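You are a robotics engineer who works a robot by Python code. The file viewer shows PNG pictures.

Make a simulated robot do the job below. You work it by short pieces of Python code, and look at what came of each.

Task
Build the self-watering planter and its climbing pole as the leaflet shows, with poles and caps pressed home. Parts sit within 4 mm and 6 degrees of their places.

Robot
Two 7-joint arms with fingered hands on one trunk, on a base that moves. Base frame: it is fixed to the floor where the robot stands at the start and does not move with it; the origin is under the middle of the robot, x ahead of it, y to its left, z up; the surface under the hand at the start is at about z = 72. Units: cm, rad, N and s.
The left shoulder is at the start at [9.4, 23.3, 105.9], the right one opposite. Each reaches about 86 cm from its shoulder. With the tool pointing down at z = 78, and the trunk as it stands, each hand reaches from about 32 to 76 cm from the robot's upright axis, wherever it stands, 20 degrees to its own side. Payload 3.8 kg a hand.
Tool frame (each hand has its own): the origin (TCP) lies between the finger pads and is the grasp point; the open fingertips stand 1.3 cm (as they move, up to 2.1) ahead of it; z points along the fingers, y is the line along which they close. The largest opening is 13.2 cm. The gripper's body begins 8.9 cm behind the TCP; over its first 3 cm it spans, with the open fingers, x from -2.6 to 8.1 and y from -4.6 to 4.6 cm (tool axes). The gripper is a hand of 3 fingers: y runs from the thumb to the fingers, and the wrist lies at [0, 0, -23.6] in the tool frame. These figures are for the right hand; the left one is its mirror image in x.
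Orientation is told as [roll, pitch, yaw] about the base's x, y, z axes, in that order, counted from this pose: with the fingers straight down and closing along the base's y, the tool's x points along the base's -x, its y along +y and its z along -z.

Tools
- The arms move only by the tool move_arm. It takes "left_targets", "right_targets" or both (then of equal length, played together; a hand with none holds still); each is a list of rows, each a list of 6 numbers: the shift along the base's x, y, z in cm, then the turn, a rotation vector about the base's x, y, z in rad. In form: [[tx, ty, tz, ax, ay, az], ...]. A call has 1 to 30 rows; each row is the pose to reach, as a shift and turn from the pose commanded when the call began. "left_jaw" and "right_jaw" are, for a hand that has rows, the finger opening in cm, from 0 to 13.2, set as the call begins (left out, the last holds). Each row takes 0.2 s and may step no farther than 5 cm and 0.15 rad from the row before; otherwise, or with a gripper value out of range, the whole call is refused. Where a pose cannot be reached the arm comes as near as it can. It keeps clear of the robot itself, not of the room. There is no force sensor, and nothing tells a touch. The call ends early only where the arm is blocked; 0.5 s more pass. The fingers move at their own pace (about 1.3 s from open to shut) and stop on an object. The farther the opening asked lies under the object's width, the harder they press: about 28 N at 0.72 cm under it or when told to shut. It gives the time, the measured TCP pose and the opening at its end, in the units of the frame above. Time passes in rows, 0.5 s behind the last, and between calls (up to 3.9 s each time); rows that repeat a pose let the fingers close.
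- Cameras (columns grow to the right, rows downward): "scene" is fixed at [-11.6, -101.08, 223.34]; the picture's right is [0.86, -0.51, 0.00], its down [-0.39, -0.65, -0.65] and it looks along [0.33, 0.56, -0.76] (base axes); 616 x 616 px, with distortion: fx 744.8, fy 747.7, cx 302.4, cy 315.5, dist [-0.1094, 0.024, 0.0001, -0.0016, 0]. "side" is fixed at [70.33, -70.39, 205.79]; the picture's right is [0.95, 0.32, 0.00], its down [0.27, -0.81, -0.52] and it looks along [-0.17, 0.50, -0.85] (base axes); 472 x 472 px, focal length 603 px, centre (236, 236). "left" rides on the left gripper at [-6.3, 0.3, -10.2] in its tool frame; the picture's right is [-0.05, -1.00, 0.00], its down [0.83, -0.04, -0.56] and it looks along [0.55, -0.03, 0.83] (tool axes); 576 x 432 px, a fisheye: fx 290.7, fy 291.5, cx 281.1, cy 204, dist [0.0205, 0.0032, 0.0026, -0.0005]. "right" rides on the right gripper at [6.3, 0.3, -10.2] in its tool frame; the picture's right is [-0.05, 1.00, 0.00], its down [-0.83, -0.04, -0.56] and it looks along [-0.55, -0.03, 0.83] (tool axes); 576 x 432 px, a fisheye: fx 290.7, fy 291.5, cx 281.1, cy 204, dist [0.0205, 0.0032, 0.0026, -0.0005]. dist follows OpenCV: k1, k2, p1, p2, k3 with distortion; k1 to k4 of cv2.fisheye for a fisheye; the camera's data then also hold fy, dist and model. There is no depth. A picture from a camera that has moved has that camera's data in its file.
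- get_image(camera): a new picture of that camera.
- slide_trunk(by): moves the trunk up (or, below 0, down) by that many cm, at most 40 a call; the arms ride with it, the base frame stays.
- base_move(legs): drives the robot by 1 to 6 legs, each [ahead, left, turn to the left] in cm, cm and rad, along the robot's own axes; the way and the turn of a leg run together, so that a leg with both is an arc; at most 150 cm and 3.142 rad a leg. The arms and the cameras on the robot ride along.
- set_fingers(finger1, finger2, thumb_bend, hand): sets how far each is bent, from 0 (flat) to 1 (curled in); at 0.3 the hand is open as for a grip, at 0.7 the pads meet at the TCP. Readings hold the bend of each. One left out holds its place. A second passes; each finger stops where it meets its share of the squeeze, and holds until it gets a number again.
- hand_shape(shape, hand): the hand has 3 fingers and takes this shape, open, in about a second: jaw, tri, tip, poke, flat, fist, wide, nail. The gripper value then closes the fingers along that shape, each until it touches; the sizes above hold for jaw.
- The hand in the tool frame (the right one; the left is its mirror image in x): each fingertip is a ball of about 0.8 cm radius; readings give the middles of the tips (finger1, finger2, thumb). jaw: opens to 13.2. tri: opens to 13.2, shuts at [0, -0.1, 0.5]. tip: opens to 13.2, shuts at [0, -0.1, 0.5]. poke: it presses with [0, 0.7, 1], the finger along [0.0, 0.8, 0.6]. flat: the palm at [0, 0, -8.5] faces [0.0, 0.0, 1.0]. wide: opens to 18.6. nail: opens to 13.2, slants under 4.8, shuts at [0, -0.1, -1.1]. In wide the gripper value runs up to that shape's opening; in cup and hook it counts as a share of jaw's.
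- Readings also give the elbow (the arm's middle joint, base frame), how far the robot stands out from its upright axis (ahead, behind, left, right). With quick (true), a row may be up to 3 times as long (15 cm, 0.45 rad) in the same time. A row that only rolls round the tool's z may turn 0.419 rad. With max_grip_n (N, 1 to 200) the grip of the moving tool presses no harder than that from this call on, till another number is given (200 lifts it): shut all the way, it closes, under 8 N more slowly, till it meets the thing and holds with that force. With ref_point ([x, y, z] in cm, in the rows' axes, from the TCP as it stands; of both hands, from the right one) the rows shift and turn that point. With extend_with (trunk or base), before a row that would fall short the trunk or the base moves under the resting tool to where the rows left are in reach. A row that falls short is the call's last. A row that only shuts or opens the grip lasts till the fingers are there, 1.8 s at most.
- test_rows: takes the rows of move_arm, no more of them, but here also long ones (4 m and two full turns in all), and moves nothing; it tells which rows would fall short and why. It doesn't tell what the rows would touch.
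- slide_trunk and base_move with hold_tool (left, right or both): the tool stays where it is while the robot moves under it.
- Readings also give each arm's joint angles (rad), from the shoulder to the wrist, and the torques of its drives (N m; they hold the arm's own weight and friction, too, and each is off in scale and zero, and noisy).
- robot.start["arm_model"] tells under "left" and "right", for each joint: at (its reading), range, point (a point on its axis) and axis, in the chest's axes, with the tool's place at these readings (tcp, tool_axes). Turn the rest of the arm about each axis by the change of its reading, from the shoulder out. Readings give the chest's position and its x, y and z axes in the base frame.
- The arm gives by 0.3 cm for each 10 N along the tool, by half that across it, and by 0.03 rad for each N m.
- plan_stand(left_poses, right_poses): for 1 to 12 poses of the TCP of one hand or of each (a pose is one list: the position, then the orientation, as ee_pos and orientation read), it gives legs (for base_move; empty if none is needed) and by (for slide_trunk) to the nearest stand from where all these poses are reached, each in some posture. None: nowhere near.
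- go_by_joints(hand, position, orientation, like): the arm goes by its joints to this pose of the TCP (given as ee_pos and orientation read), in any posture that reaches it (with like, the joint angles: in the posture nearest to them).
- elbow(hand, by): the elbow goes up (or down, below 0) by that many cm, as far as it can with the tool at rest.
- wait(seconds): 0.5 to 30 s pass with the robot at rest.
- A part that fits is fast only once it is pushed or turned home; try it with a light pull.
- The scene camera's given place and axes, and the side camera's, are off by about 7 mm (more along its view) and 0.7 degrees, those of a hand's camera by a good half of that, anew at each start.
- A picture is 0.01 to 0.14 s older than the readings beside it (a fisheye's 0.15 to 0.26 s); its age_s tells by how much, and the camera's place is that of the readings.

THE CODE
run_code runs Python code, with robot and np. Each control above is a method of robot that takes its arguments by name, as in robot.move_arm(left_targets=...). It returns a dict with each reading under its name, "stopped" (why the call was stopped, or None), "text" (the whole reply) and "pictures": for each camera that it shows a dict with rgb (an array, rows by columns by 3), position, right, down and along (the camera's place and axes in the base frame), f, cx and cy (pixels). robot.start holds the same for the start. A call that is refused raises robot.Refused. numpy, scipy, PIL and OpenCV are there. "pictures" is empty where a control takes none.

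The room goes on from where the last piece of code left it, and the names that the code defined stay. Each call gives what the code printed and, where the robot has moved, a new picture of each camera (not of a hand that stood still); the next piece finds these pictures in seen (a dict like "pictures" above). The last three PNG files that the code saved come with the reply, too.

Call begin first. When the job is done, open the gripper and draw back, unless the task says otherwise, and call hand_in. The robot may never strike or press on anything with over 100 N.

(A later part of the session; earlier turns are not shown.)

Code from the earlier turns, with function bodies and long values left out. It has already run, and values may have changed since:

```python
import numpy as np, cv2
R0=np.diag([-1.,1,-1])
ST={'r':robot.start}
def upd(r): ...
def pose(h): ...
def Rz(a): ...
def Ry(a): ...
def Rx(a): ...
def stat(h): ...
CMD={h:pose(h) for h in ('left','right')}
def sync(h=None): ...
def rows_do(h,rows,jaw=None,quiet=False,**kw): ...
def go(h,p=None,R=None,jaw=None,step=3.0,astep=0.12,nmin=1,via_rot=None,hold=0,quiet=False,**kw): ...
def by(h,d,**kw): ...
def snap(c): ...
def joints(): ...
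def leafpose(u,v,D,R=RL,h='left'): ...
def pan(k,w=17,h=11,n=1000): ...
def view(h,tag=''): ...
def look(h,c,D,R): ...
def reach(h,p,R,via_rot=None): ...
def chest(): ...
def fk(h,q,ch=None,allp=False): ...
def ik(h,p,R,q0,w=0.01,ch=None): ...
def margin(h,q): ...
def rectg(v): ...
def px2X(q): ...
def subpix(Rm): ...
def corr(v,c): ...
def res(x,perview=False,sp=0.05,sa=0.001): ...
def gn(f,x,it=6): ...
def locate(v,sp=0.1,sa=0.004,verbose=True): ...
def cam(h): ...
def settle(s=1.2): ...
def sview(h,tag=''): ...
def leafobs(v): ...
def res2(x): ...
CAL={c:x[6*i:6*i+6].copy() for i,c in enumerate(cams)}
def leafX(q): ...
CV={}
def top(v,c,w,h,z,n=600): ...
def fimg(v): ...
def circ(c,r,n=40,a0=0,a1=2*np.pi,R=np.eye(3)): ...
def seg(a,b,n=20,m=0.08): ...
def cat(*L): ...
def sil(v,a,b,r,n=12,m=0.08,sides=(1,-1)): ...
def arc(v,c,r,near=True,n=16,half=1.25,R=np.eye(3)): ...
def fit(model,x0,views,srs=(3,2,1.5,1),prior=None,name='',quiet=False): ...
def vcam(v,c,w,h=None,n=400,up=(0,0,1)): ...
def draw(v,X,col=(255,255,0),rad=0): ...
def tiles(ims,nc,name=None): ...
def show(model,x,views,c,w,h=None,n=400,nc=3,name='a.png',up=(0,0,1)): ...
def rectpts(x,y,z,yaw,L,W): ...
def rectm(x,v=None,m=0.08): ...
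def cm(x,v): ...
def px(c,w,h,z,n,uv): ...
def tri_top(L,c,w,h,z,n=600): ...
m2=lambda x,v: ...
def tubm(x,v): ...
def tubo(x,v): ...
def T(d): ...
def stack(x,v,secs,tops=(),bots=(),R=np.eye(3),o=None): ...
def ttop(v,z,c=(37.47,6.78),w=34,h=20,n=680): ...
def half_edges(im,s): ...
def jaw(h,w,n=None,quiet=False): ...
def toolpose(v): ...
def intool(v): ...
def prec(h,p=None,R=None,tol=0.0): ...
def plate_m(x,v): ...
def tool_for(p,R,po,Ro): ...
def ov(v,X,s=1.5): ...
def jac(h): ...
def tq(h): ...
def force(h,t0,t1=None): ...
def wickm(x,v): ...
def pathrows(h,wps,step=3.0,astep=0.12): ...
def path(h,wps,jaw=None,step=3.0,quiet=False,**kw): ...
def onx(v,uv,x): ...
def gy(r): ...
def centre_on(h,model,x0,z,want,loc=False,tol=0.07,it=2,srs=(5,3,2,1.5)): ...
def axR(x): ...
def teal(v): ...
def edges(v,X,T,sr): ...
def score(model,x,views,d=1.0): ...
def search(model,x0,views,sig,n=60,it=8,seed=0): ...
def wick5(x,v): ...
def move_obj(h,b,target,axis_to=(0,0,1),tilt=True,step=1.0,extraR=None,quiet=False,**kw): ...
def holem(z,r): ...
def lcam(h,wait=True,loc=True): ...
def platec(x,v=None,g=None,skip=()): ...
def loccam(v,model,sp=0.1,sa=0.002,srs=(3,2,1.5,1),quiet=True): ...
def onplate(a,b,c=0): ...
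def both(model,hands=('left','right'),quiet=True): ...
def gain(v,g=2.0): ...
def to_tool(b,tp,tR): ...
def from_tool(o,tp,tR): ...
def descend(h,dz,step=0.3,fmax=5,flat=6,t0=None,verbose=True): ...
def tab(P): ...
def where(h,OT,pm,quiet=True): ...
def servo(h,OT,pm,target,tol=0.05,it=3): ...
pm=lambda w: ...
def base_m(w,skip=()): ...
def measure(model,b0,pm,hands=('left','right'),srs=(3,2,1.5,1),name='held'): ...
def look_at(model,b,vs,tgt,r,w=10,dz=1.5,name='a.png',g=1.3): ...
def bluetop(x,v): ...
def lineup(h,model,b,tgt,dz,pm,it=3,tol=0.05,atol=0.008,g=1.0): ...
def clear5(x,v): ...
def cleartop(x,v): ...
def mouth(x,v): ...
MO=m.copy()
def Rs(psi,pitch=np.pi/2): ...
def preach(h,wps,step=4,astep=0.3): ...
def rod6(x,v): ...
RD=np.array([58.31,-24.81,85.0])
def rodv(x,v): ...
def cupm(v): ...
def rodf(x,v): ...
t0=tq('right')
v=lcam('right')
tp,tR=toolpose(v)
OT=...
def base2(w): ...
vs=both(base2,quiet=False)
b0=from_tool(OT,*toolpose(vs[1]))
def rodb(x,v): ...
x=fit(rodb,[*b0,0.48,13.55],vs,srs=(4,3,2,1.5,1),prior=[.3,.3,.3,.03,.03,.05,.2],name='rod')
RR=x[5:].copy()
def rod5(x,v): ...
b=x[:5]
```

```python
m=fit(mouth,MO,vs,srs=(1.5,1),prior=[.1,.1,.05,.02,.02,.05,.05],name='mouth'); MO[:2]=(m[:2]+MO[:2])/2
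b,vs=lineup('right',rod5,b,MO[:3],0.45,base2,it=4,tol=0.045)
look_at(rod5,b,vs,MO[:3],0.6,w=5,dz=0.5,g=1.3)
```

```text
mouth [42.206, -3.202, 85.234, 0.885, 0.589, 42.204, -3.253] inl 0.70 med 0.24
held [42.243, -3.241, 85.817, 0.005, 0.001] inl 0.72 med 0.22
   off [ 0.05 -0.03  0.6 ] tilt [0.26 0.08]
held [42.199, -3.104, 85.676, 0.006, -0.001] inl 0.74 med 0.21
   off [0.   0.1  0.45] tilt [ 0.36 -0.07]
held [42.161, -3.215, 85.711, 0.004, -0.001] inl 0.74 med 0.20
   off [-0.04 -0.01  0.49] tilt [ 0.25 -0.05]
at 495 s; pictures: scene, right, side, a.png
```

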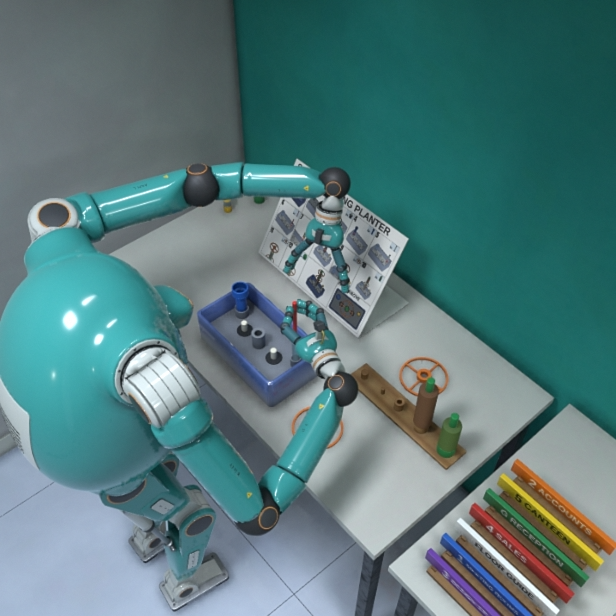

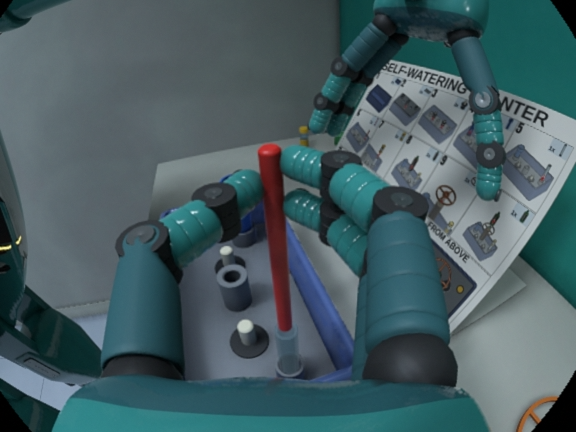

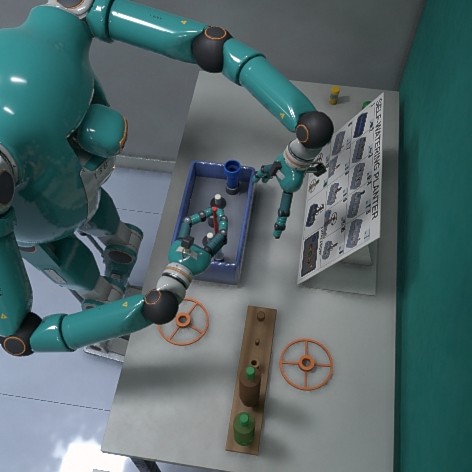

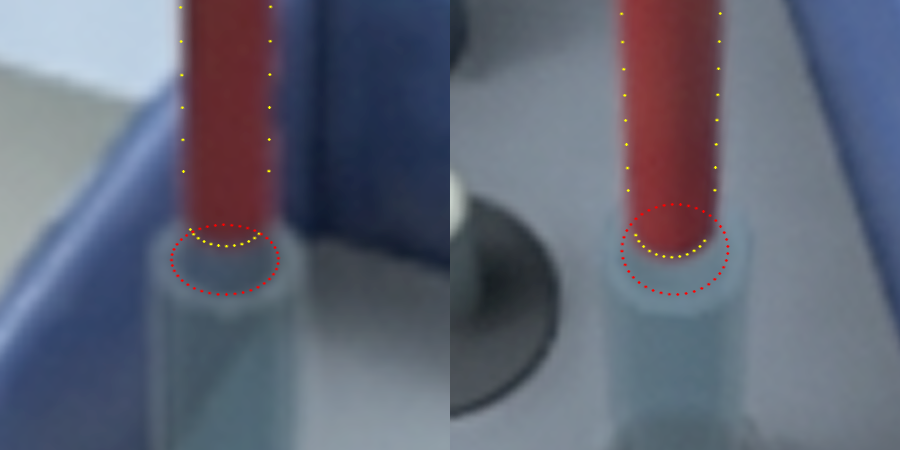

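```python
by('right',[0.02,-0.01,0],quiet=True)
d,t0=descend('right',1.25,step=0.25,fmax=2.8)
b,vs=measure(rod5,b-[0,0,d,0,0],base_m); print(b[:3]-MO[:3],ST['r']['right_fingertips'])
look_at(rod5,b,vs,MO[:3],0.6,w=6,dz=0.0,g=1.3)
```

```text
0.25 z97.22 e0.32 F(-0.4 -0.8 -0.0) | 0.50 z97.08 e0.43 F(0.4 0.2 1.5) | 0.75 z96.99 e0.59 F(0.5 0.7 6.1) | STOP
held [41.979, -3.562, 84.86, -0.013, 0.008] inl 0.67 med 0.18
[-0.22 -0.35 -0.36] [[1.22, 1.08, 0.45], [-1.26, 1.09, 0.45], [-0.01, -1.24, 0.33]]
at 499 s; pictures: scene, right, side, a.png
```

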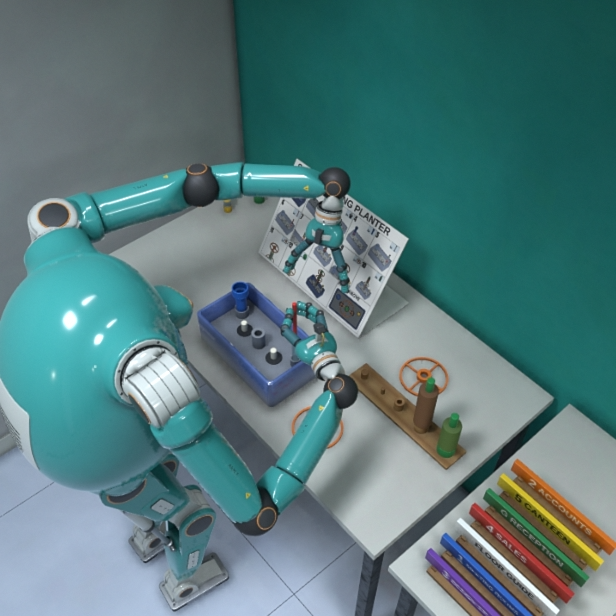

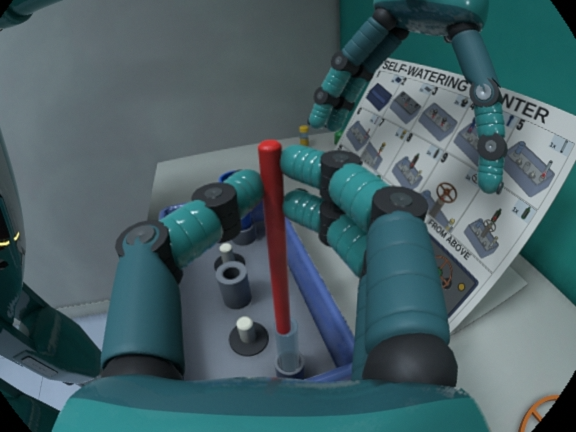

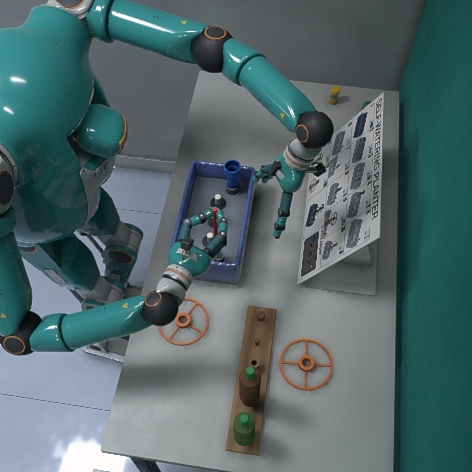

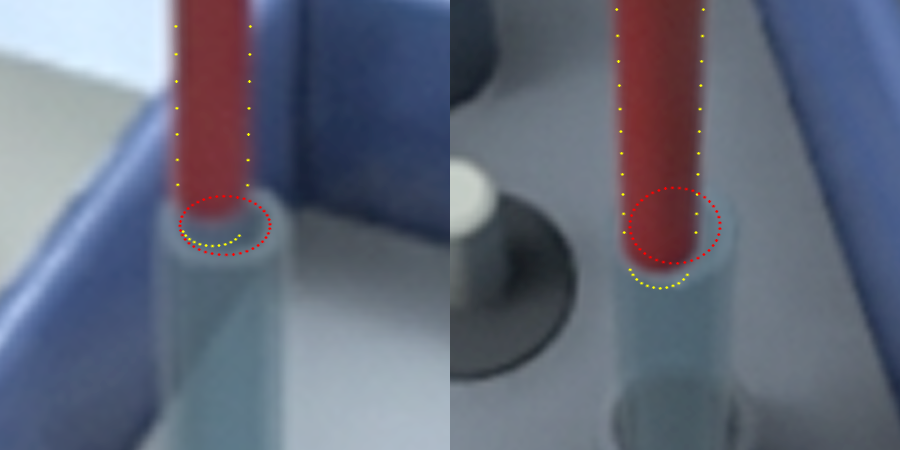

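```python
by('right',[0,0,1.5],step=0.5,quiet=True)
b,vs=measure(rod5,np.r_[MO[:3]+[0,0,1.2],0,0],base2,srs=(5,3,2,1.5,1)); print(b[:3]-MO[:3])
def creep(h,model,b,tgt,pm,gaps,g=0.8):
    for gp in gaps:
        e=b[:3]-tgt; by(h,[-g*e[0],-g*e[1],min(gp-e[2],0)],quiet=True,nmin=2)
        b,vs=measure(model,np.r_[b[:2]-g*e[:2],tgt[2]+min(gp,e[2]),b[3:]],pm,name=' '); print('   off',b[:3]-tgt,'q',ST['r'][h+'_joint angles'])
    return b,vs
b,vs=creep('right',rod5,b,MO[:3],base2,[0.85,0.55,0.35,0.2])
look_at(rod5,b,vs,MO[:3],0.6,w=5,dz=0.3,g=1.3)
```

```text
held [42.133, -3.329, 86.483, -0.003, -0.004] inl 0.72 med 0.21
[-0.06 -0.12  1.26]
  [42.178, -3.256, 86.039, -0.001, -0.006] inl 0.76 med 0.15
   off [-0.02 -0.05  0.82] q [0.272, 0.562, -0.099, 1.934, -1.183, 1.005, -2.74]
  [42.164, -3.251, 85.837, 0.001, -0.006] inl 0.74 med 0.15
   off [-0.03 -0.04  0.61] q [0.271, 0.56, -0.101, 1.93, -1.182, 1.007, -2.747]
  [42.122, -3.213, 85.578, -0.01, 0.001] inl 0.67 med 0.18
   off [-0.08 -0.01  0.36] q [0.272, 0.555, -0.105, 1.922, -1.183, 1.009, -2.754]
  [42.236, -3.093, 85.356, -0.002, 0.003] inl 0.69 med 0.19
   off [0.04 0.11 0.13] q [0.272, 0.552, -0.106, 1.915, -1.182, 1.011, -2.761]
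at 508 s; pictures: scene, right, side, a.png
```

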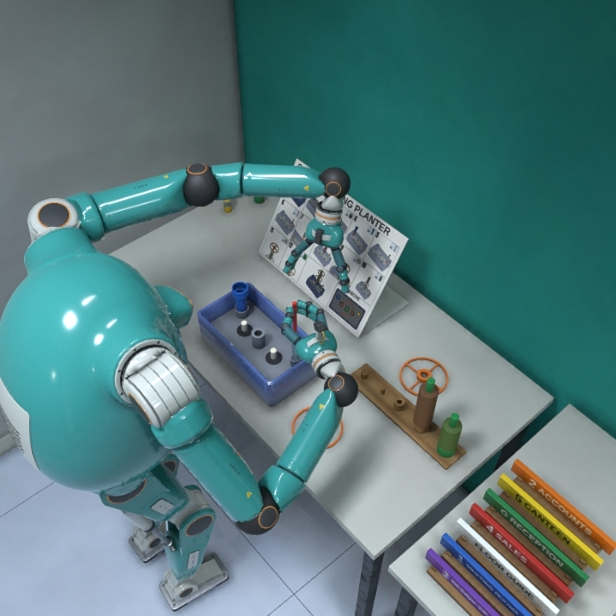

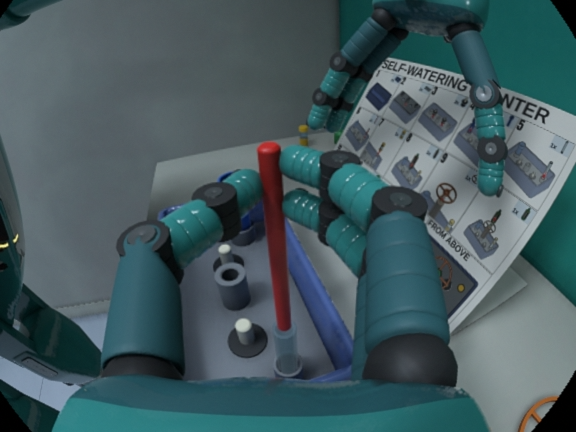

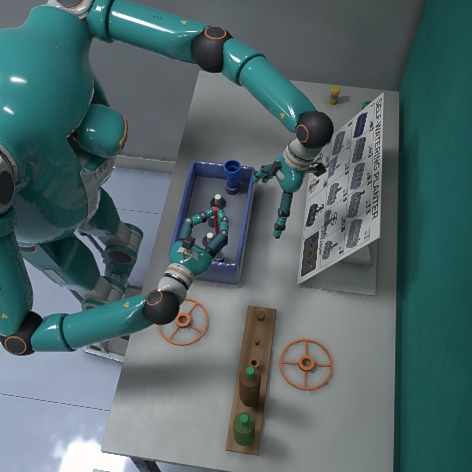

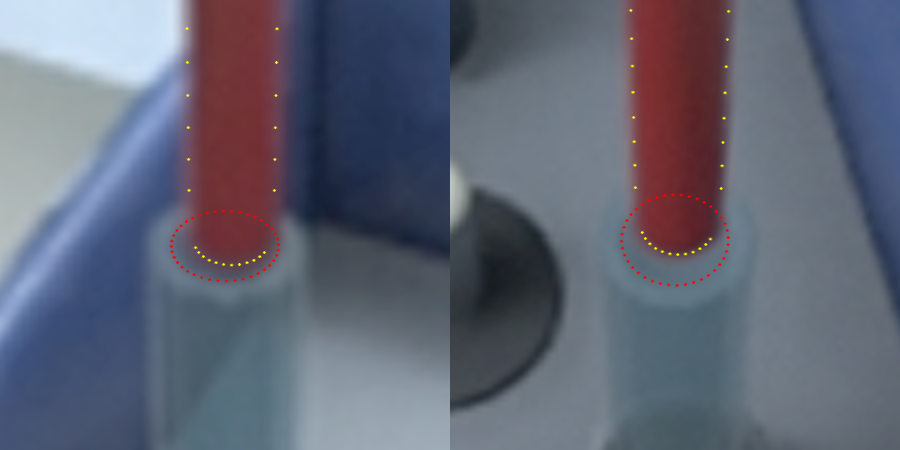

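```python
t0=tq('right'); by('right',[-0.02,-0.06,-0.2],quiet=True,nmin=2); print(force('right',t0))
d,t0=descend('right',0.8,step=0.2,fmax=2.8,t0=t0)
b,vs=measure(rod5,np.r_[MO[:2],b[2]-0.2-d,0,0],base_m); print(b[:3]-MO[:3],ST['r']['right_fingertips'])
look_at(rod5,b,vs,MO[:3],0.6,w=6,dz=0.0,g=1.3)
```

```text
[ 0.8   1.33 -0.24]
0.20 z96.68 e0.28 F(0.0 -0.9 0.4) | 0.40 z96.53 e0.33 F(0.2 -0.8 0.2) | 0.60 z96.26 e0.26 F(0.2 -0.7 0.3) | 0.80 z96.07 e0.27 F(0.3 -0.2 0.1)
held [42.283, -3.21, 84.487, 0.008, -0.001] inl 0.64 med 0.22
[ 0.08 -0.   -0.74] [[1.22, 1.08, 0.45], [-1.26, 1.09, 0.45], [-0.02, -1.43, 0.47]]
at 513 s; pictures: scene, right, side, a.png
```

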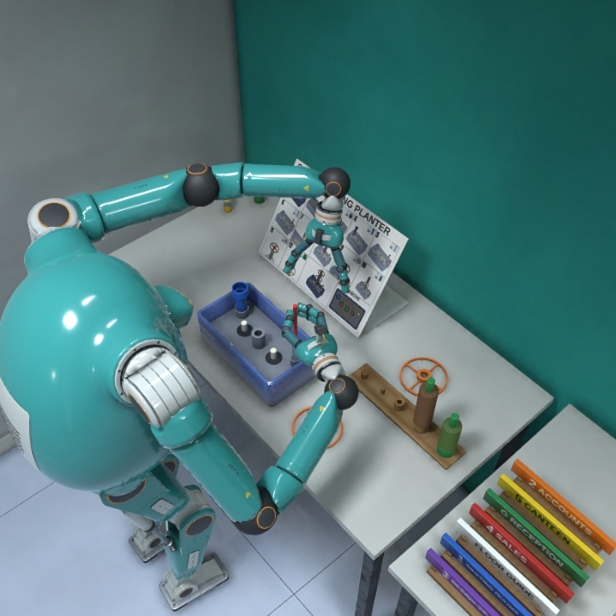

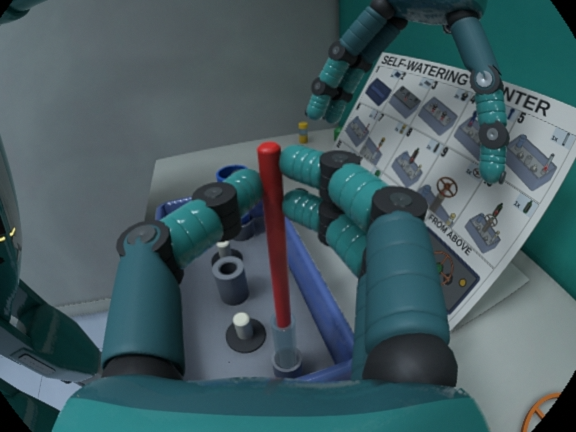

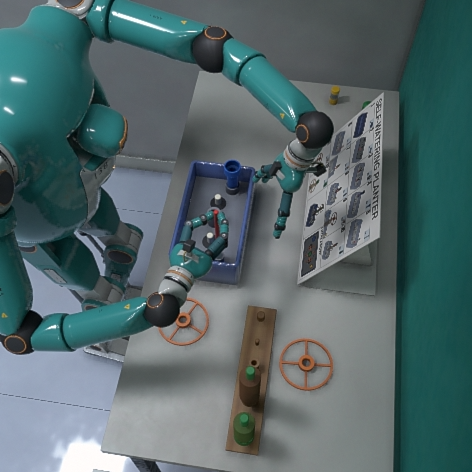

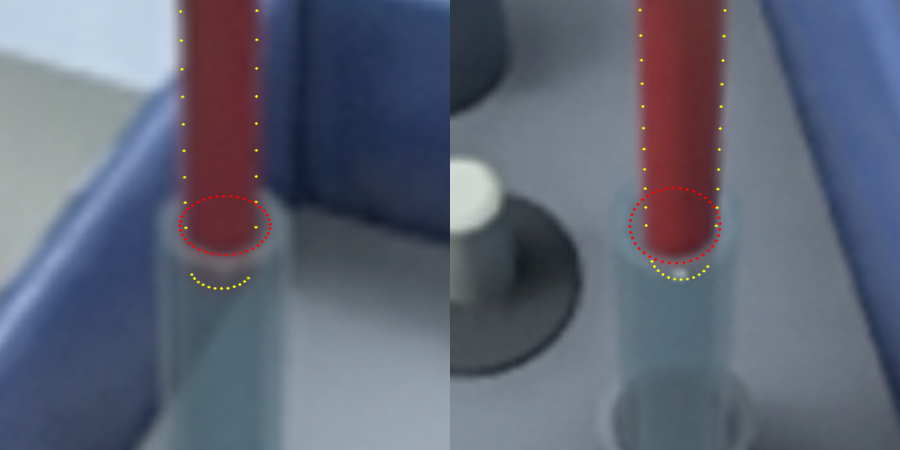

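```python
print(preach('right',[(CMD['right'][0]-[0,0,8.3],)],step=1))
by('right',[-0.04,0,0],quiet=True)
d,t0=descend('right',4.0,step=0.5,fmax=3,flat=3.5,t0=t0); print(ST['r']['right_joint angles'])
if d>3.9:
    d,t0=descend('right',4.2,step=0.5,fmax=3,flat=3.5); print(ST['r']['right_joint angles'])
vs=both(base_m); tiles([vcam(v,MO[:3]+[0,0,1],12,12,450) for v in vs],2,'a.png');
```

```text
True
0.50 z95.48 e0.18 F(0.3 -0.9 0.1) | 1.00 z95.08 e0.28 F(0.4 -0.9 0.3) | 1.50 z94.49 e0.19 F(0.8 0.2 -0.1) | 2.00 z94.09 e0.29 F(-0.1 -1.8 -0.1) | 2.50 z93.55 e0.25 F(-0.2 -2.0 0.0) | 3.00 z93.03 e0.23 F(0.3 -1.7 -0.6) | 3.50 z92.61 e0.31 F(0.8 -1.4 0.3) | 4.00 z92.03 e0.23 F(0.8 -1.5 0.0)
[0.239, 0.494, -0.126, 1.796, -1.168, 1.058, -2.92]
0.50 z91.58 e0.28 F(-0.4 -0.5 0.1) | 1.00 z91.10 e0.30 F(0.3 -0.0 0.1) | 1.50 z90.42 e0.12 F(0.3 -0.3 0.2) | 2.00 z90.08 e0.28 F(0.3 -0.3 0.2) | 2.50 z89.57 e0.27 F(-0.1 -1.2 -0.1) | 3.00 z89.01 e0.21 F(0.5 -0.4 0.1) | 3.50 z88.57 e0.27 F(0.8 0.4 0.1) | 4.00 z88.02 e0.22 F(-0.1 -2.4 0.3) | 4.20 z87.90 e0.30 F(0.6 -1.3 -0.1)
[0.218, 0.37, -0.056, 1.681, -1.239, 1.183, -3.014]
at 527 s; pictures: scene, right, side, a.png
```

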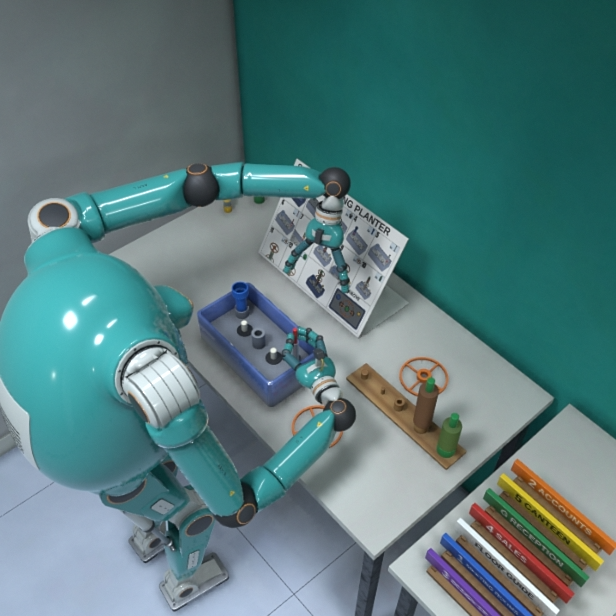

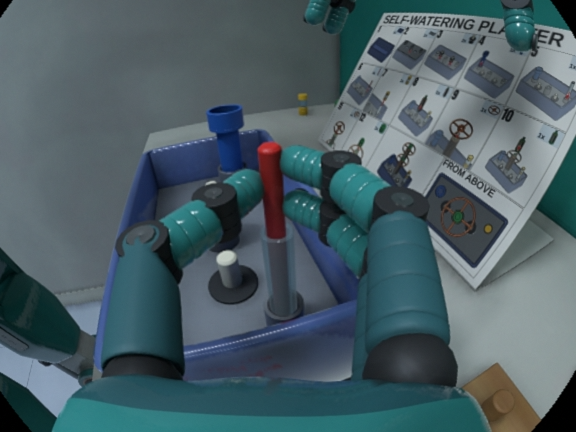

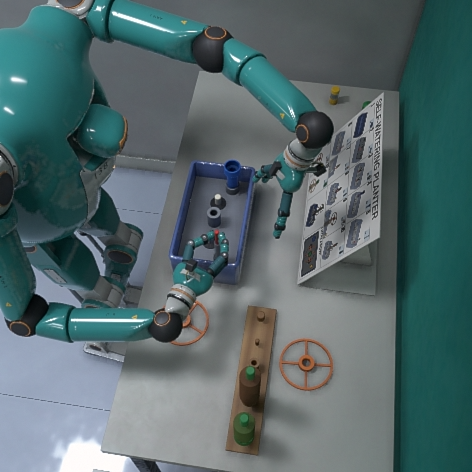

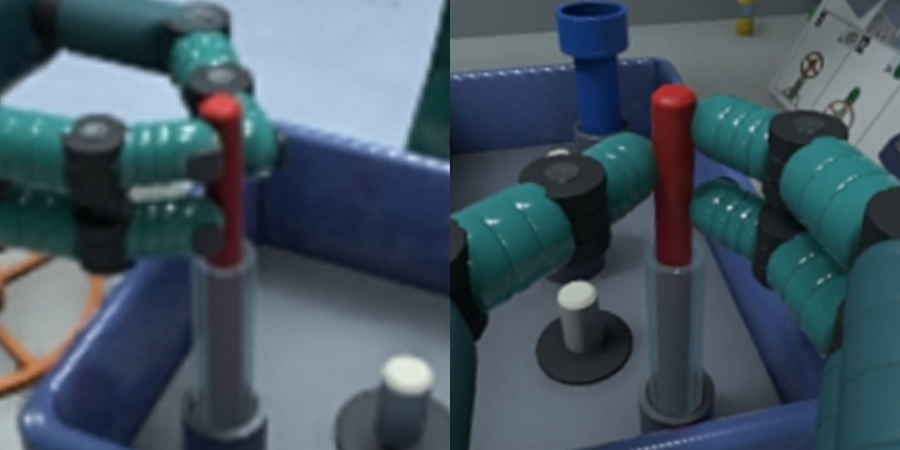

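```python
descend('right',0.3,fmax=3); jaw('right',3.5); by('right',[0,-1,5],step=1,quiet=True)
vs=both(base2)
def rodtop(x,v): return stack(x,v,[(85.5,x[2]-.2,0.47)],[(x[2],0.4)])
x=fit(rodtop,[*MO[:2],86.75],vs,srs=(4,3,2,1.5,1),name='rod top'); m=fit(mouth,MO,vs,srs=(1.5,1),prior=[.1,.1,.1,.02,.02,.05,.05],name='mouth')
tiles([draw(vcam(v,MO[:3]+[0,0,0],8,8,450),rodtop(x,v)[0]) for v in vs],2,'a.png');
```

```text
0.30 z87.65 e0.35 F(-0.2 -0.3 -0.0)
right gap 3.45 tips [[1.26, 2.51, 0.5], [-1.23, 2.5, 0.48], [0.02, -2.56, 0.45]] bend [0.6, 0.6, 0.6]
rod top [42.219, -3.21, 86.984] inl 0.74 med 0.14
mouth [42.186, -3.21, 85.177, 0.879, 0.55, 42.246, -3.222] inl 0.56 med 0.27
at 532 s; pictures: scene, right, side, a.png
```

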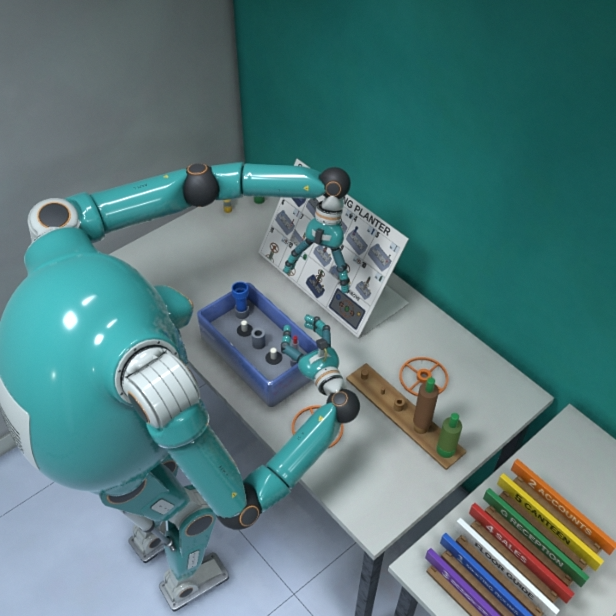

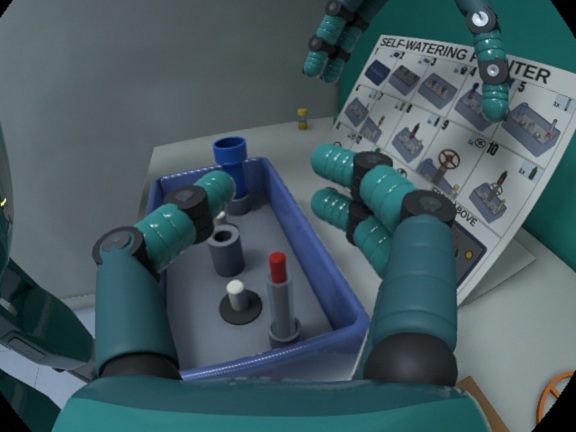

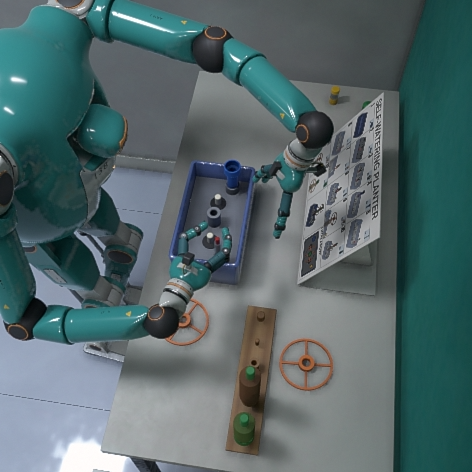

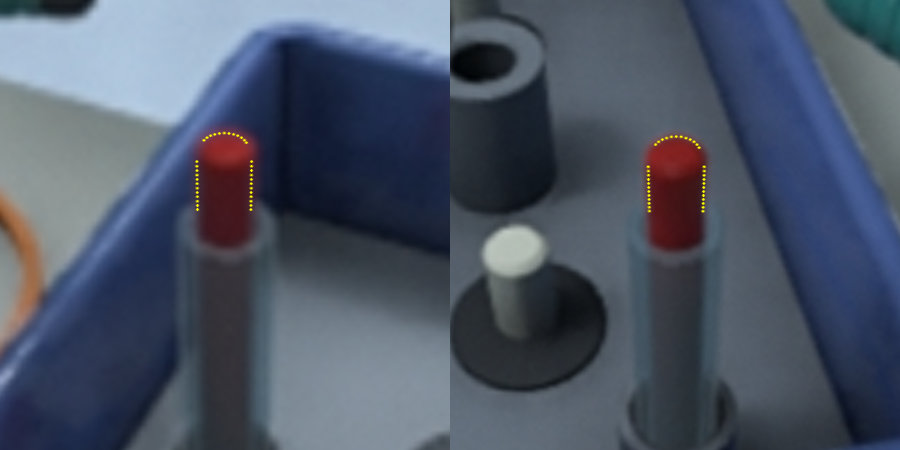

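```python
RODT=x.copy()
go('left',[48,26,108],Rz(0.8)@R0)
wps=[([42,-6,100],),([51,-16,101],Rs(0.8)),([55,-24,103],Rs(0.3,1.2)),([52,-24,106],Rs(0.15,0.6)),([47,-24,110],Rz(np.pi+0.1)@R0),([46,-24,112],Rz(1.75)@R0)]
if preach('right',wps): path('right',wps); joints()
cv=[CV[i] for i in (34,35,27,31,29,28)]
tiles([vcam(v,[60,58,74.5],20,12,600) for v in cv],2,'a.png');
```

```text
left at [ 47.78  26.03 108.58] err [-0.22  0.03  0.58] aerr [-0.1 -0.4 -0.5] gap 13.22 t 534.5
right at [ 45.97 -23.84 112.26] err [-0.03  0.16  0.26] aerr [-0.2 -0.4 -0.2] gap 3.43 t 543.3
left [1.719, 1.042, -1.108, 1.531, -1.407, 1.791, 0.002] elb [25.17, 44.11, 125.11]
right [1.648, 1.382, -0.977, 1.808, -1.276, 1.861, 0.812] elb [28.0, -46.05, 126.62]
at 543 s; pictures: scene, right, left, side, a.png
```

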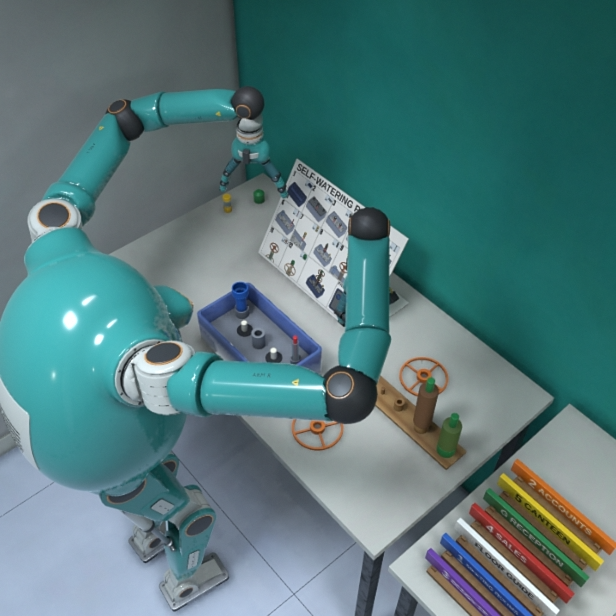

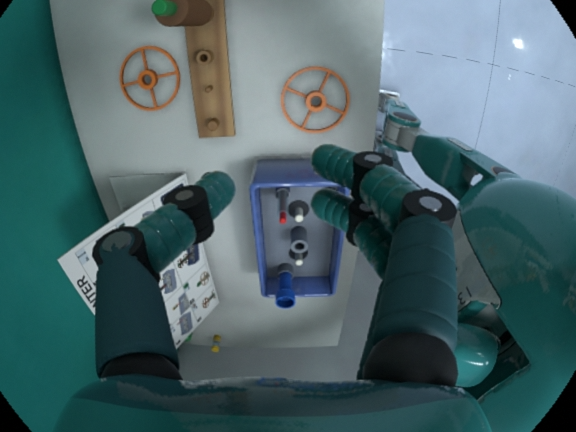

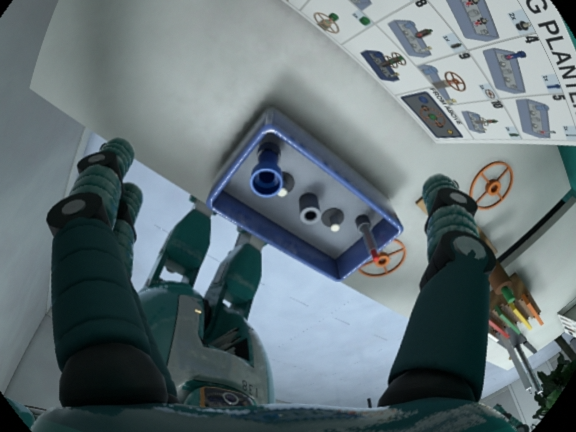

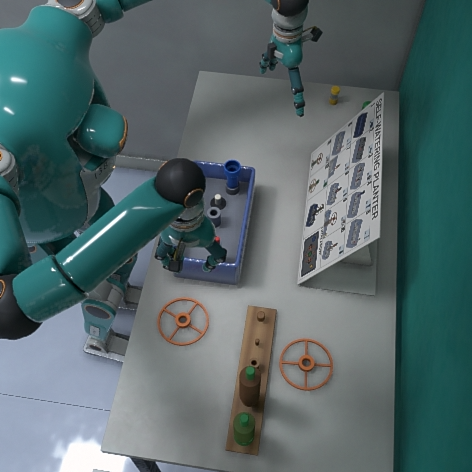

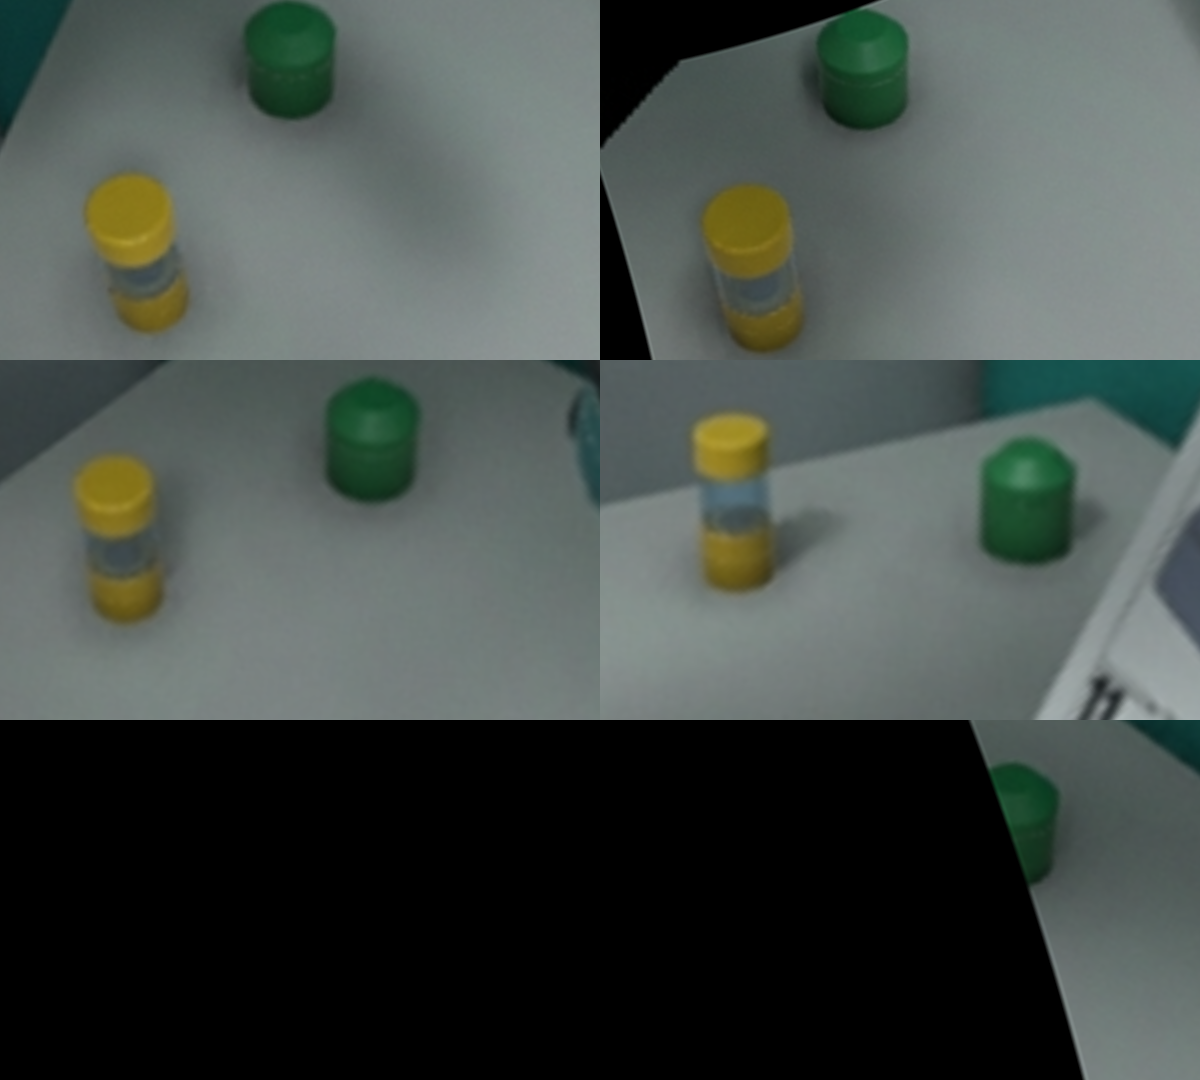

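```python
cv=[CV[i] for i in (34,35,27,31)]
VC={i:vcam(CV[i],[60,58,74.5],20,12,600) for i in (34,35,27,31)}
y0=T({34:(129,207),35:(147,218),27:(114,121),31:(130,72)})[0]; g0=T({34:(290,22),35:(263,28),27:(373,32),31:(428,88)})[0]; print(y0,g0)
ym=lambda x,v:stack(x,v,[(x[2]-1.3,x[2]-.1,x[3]),(72.1,73.9,x[4])],[(x[2],x[3])],[(x[5],x[3]),(72.05,x[4]),(x[6],x[4])])
YC=fit(ym,[*y0,1.25,1.22,y0[2]-1.5,74.1],cv,srs=(3,2,1.5,1),name='yellow')
gm=lambda x,v:stack(x,v,[(72.1,x[2],x[3])],[(x[2],x[3]),(x[4],x[5])],[(72.05,x[3]),(x[2],x[3])])
GC=fit(gm,[*g0[:2],75.3,1.7,76.2,0.7],cv,srs=(3,2,1.5,1),name='green')
tiles([draw(draw(vcam(v,[60,58,74.5],20,12,600),ym(YC,v)[0],(255,0,0)),gm(GC,v)[0]) for v in cv],2,'a.png')
r=upd(robot.slide_trunk(by=-10)); sync(); stat('left'); stat('right'); print(r['robot x, y, heading'])
cp,cR=chest(); hd=r['robot x, y, heading'][2]
for sd,tn in ((10,-.2),(14,-.2),(14,-.35),(18,-.2),(18,0)):
    ch=(Rz(tn)@cp+Rz(hd)@[0,sd,0],Rz(tn)@cR); o=[]
    for P_ in (np.r_[YC[:2],77.5],np.r_[GC[:2],74.5],np.r_[GC[:2],84]):
        q,e=ik('left',P_,Rz(0.5)@R0,np.array(ST['r']['left_joint angles']),ch=ch); o.append((round(e,2),round(q[3],2),tab(fk('left',q,ch,True)[2][3]).round(0).tolist()))
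    print(sd,tn,o)
```

```text
[55.16 61.34 77.69] [65.49 60.57 75.95]
yellow [55.175, 61.42, 77.659, 1.167, 1.189, 76.351, 74.352] inl 0.82 med 0.26
green [65.616, 60.647, 75.111, 1.622, 75.708, 1.089] inl 0.77 med 0.20
left pos [47.81, 26.01, 98.44] ori [-0.007, -0.006, 0.795] gap 13.22 q [1.848, 1.15, -0.815, 1.758, -1.435, 1.962, 0.176] elb [29.34, 46.52, 110.31] t 545.1
right pos [45.94, -24.03, 102.5] ori [-0.006, 0.006, 1.748] gap 3.43 q [1.73, 1.487, -0.616, 1.97, -1.225, 2.012, 0.956] elb [32.17, -46.87, 112.29] t 545.1
[0.13, -0.15, 0.116]
10 -0.2 [(np.float64(0.0), np.float64(1.22), [36.0, 55.0, 106.0]), (np.float64(0.55), np.float64(0.19), [46.0, 39.0, 102.0]), (np.float64(0.14), np.float64(0.19), [46.0, 40.0, 107.0])]
14 -0.2 [(np.float64(0.0), np.float64(1.32), [37.0, 59.0, 106.0]), (np.float64(0.0), np.float64(0.41), [46.0, 45.0, 102.0]), (np.float64(0.0), np.float64(0.55), [45.0, 47.0, 107.0])]
14 -0.35 [(np.float64(0.0), np.float64(1.43), [38.0, 57.0, 112.0]), (np.float64(0.0), np.float64(0.76), [46.0, 49.0, 103.0]), (np.float64(0.0), np.float64(0.83), [46.0, 50.0, 107.0])]
18 -0.2 [(np.float64(0.0), np.float64(1.4), [38.0, 62.0, 106.0]), (np.float64(0.0), np.float64(0.61), [46.0, 50.0, 102.0]), (np.float64(0.0), np.float64(0.7), [46.0, 51.0, 106.0])]
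18 0 [(np.float64(0.0), np.float64(1.17), [37.0, 60.0, 103.0]), (np.float64(1.68), np.float64(0.19), [43.0, 44.0, 103.0]), (np.float64(1.24), np.float64(0.19), [44.0, 44.0, 108.0])]
at 545 s; pictures: scene, right, left, side, a.png
```

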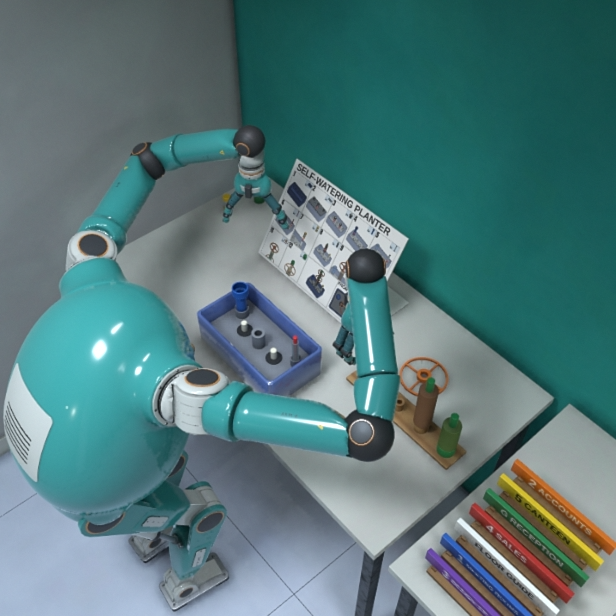

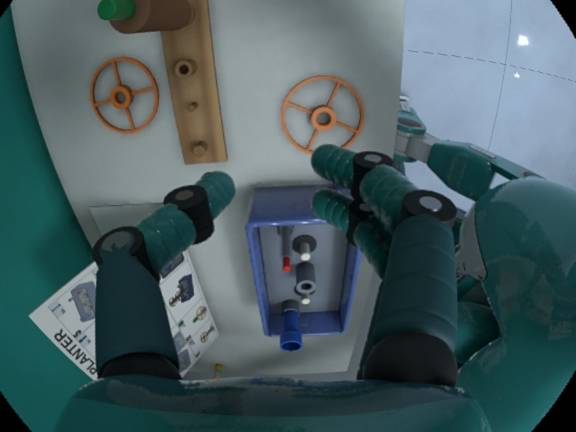

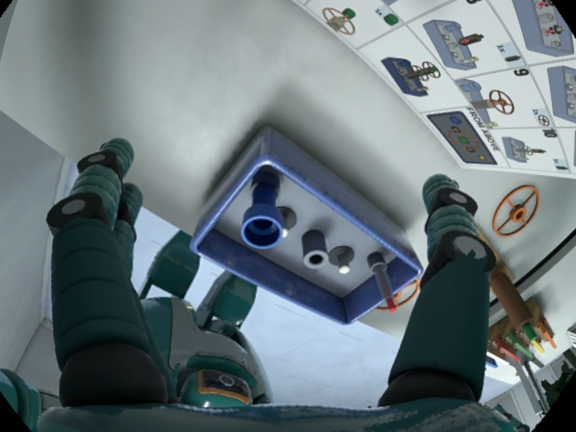

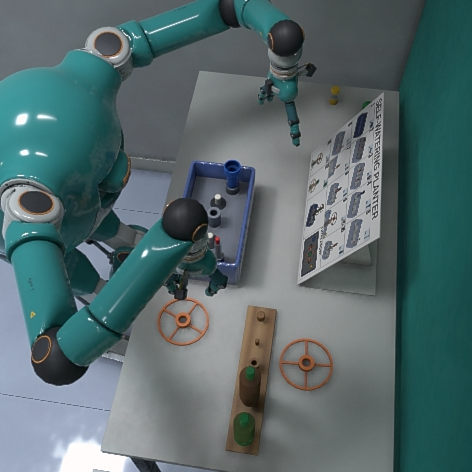

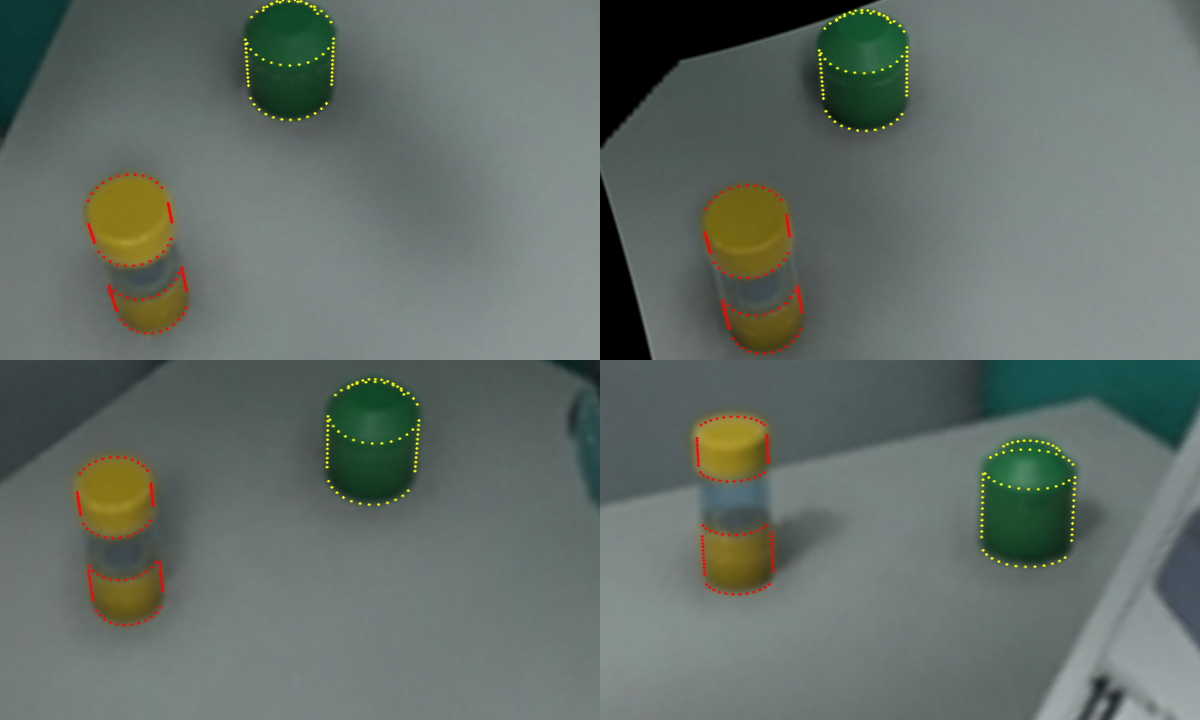

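```python
r=upd(robot.base_move(legs=[[0,5,0],[0,0,-0.25]])); sync(); print(r['robot x, y, heading']); stat('left')
Ry_=Rz(0.3)@R0; py=np.array([*YC[:2],0])-Ry_[:,1]*gy(1.15)
wps=[([50,40,96],Ry_),(py+[-1,-3,88],),(py+[0,0,81],)]
if preach('left',wps+[(py+[0,0,77],)]):
    path('left',wps,jaw=5,step=2.5); joints(); print(tab(ST['r']['left_elbow']))
    v=lcam('left',loc=False)
    def yel5(x,v): return stack(x,v,[(4.25,5.45,1.19),(0.1,2.1,1.19)],[(5.52,1.17)],[(4.2,1.19),(0.0,1.17),(2.2,1.19)],R=axR(x),o=np.array(x[:3]))
    b=fit(yel5,[*YC[:2],72.15,0,0],[v],prior=[.3,.3,.03,.003,.003],name='yel'); show(yel5,b,[v],b[:3]+[0,0,3],12,12,450,1)
```

```text
[-0.03, 5.03, -0.137]
left pos [52.24, 18.07, 98.43] ori [-0.005, -0.005, 0.54] gap 13.22 q [1.848, 1.148, -0.817, 1.756, -1.435, 1.962, 0.176] elb [39.79, 42.63, 110.25] t 547.4
left at [55.17 61.21 81.11] err [-0.05 -0.05  0.11] aerr [-0.2  0.2  0.1] gap 4.99 t 552.1
left [1.353, 1.712, -1.131, 1.131, -1.286, 1.367, -1.361] elb [26.21, 56.05, 110.09]
right [1.745, 1.485, -0.616, 1.965, -1.218, 2.023, 0.962] elb [19.02, -48.1, 112.05]
[ 35.77  50.49 110.09]
yel [55.362, 61.543, 72.022, 0.007, -0.022] inl 0.60 med 0.22
at 553 s; pictures: scene, right, left, side, a.png
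```

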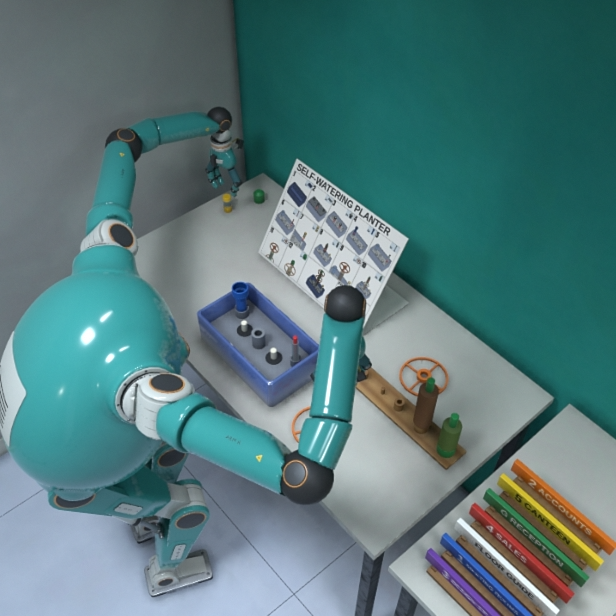

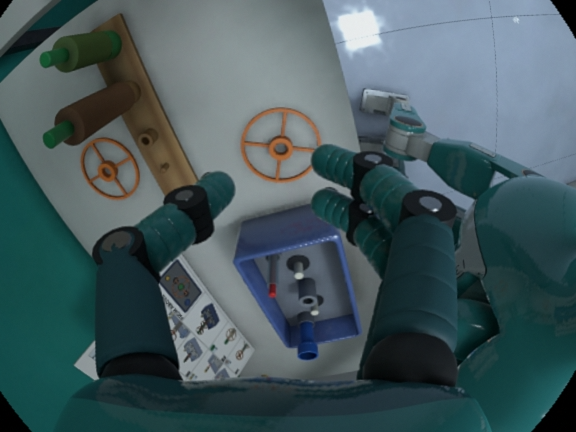

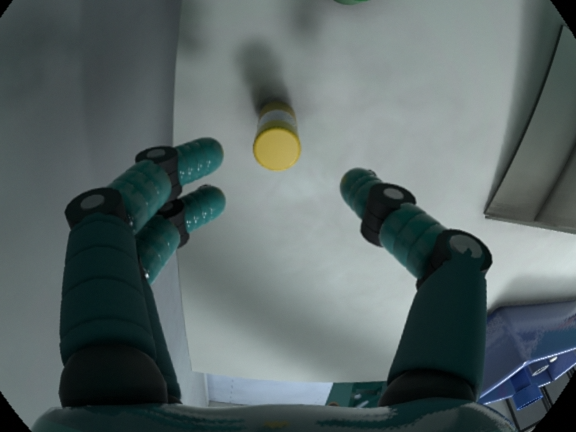

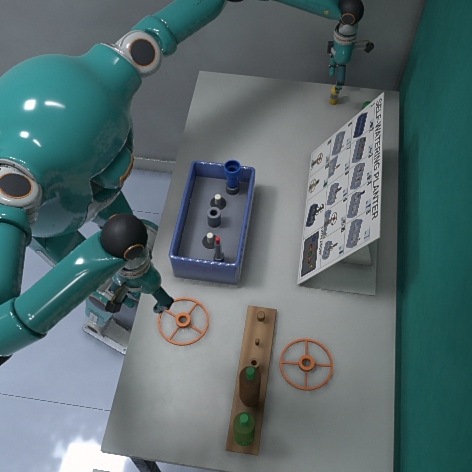

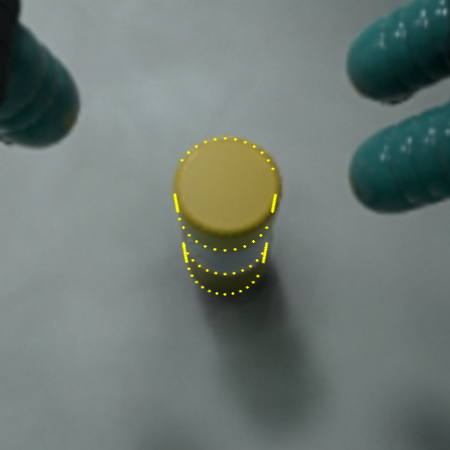

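```python
go('left',py+[0.05,0.05,77.15],step=1,quiet=True)
v,w=centre_on('left',lambda x,v:yel5([x[0],x[1],72.13,0,0],v),YC[:2],76.9,[0,gy(1.15)],it=2,tol=0.08,srs=(4,3,2,1.5))
jaw('left',2.9,n=7); jaw('left',0); jaw('left',0,n=10)
by('left',[0,0,3],step=0.6,quiet=True); v=lcam('left',loc=False); print(ST['r']['left_fingertips'])
b=fit(yel5,[*w,75.13,0,0],[v],srs=(5,3,2,1.5),prior=[.3,.3,.05,.04,.04],name='yel'); OT=to_tool(b,*toolpose(v)); print(OT); show(yel5,b,[v],b[:3]+[0,0,3],12,12,450,1);
```

```text
obj [55.42 61.49] in tool [-0.15  0.13  0.12] tool z 77.02
obj [55.39 61.53] in tool [-0.05  0.22  0.04] tool z 76.94
left gap 2.81 tips [[-1.2, 2.14, 0.53], [1.18, 2.2, 0.55], [-0.03, -1.99, 0.25]] bend [0.62, 0.62, 0.62]
left gap 1.89 tips [[-1.21, 1.68, 0.47], [1.2, 1.78, 0.49], [0.02, -1.72, 0.46]] bend [0.65, 0.64, 0.65]
left gap 1.77 tips [[-1.19, 1.56, 0.52], [1.21, 1.71, 0.47], [0.02, -1.72, 0.46]] bend [0.66, 0.65, 0.65]
[[-1.19, 1.56, 0.52], [1.24, 1.67, 0.63], [0.02, -1.72, 0.46]]
yel [55.502, 61.533, 75.364, -0.026, -0.028] inl 0.55 med 0.32
(array([-0.16,  0.13,  4.72]), array([ 0.02,  0.03, -1.  ]))
at 563 s; pictures: scene, left, side, a.png
```

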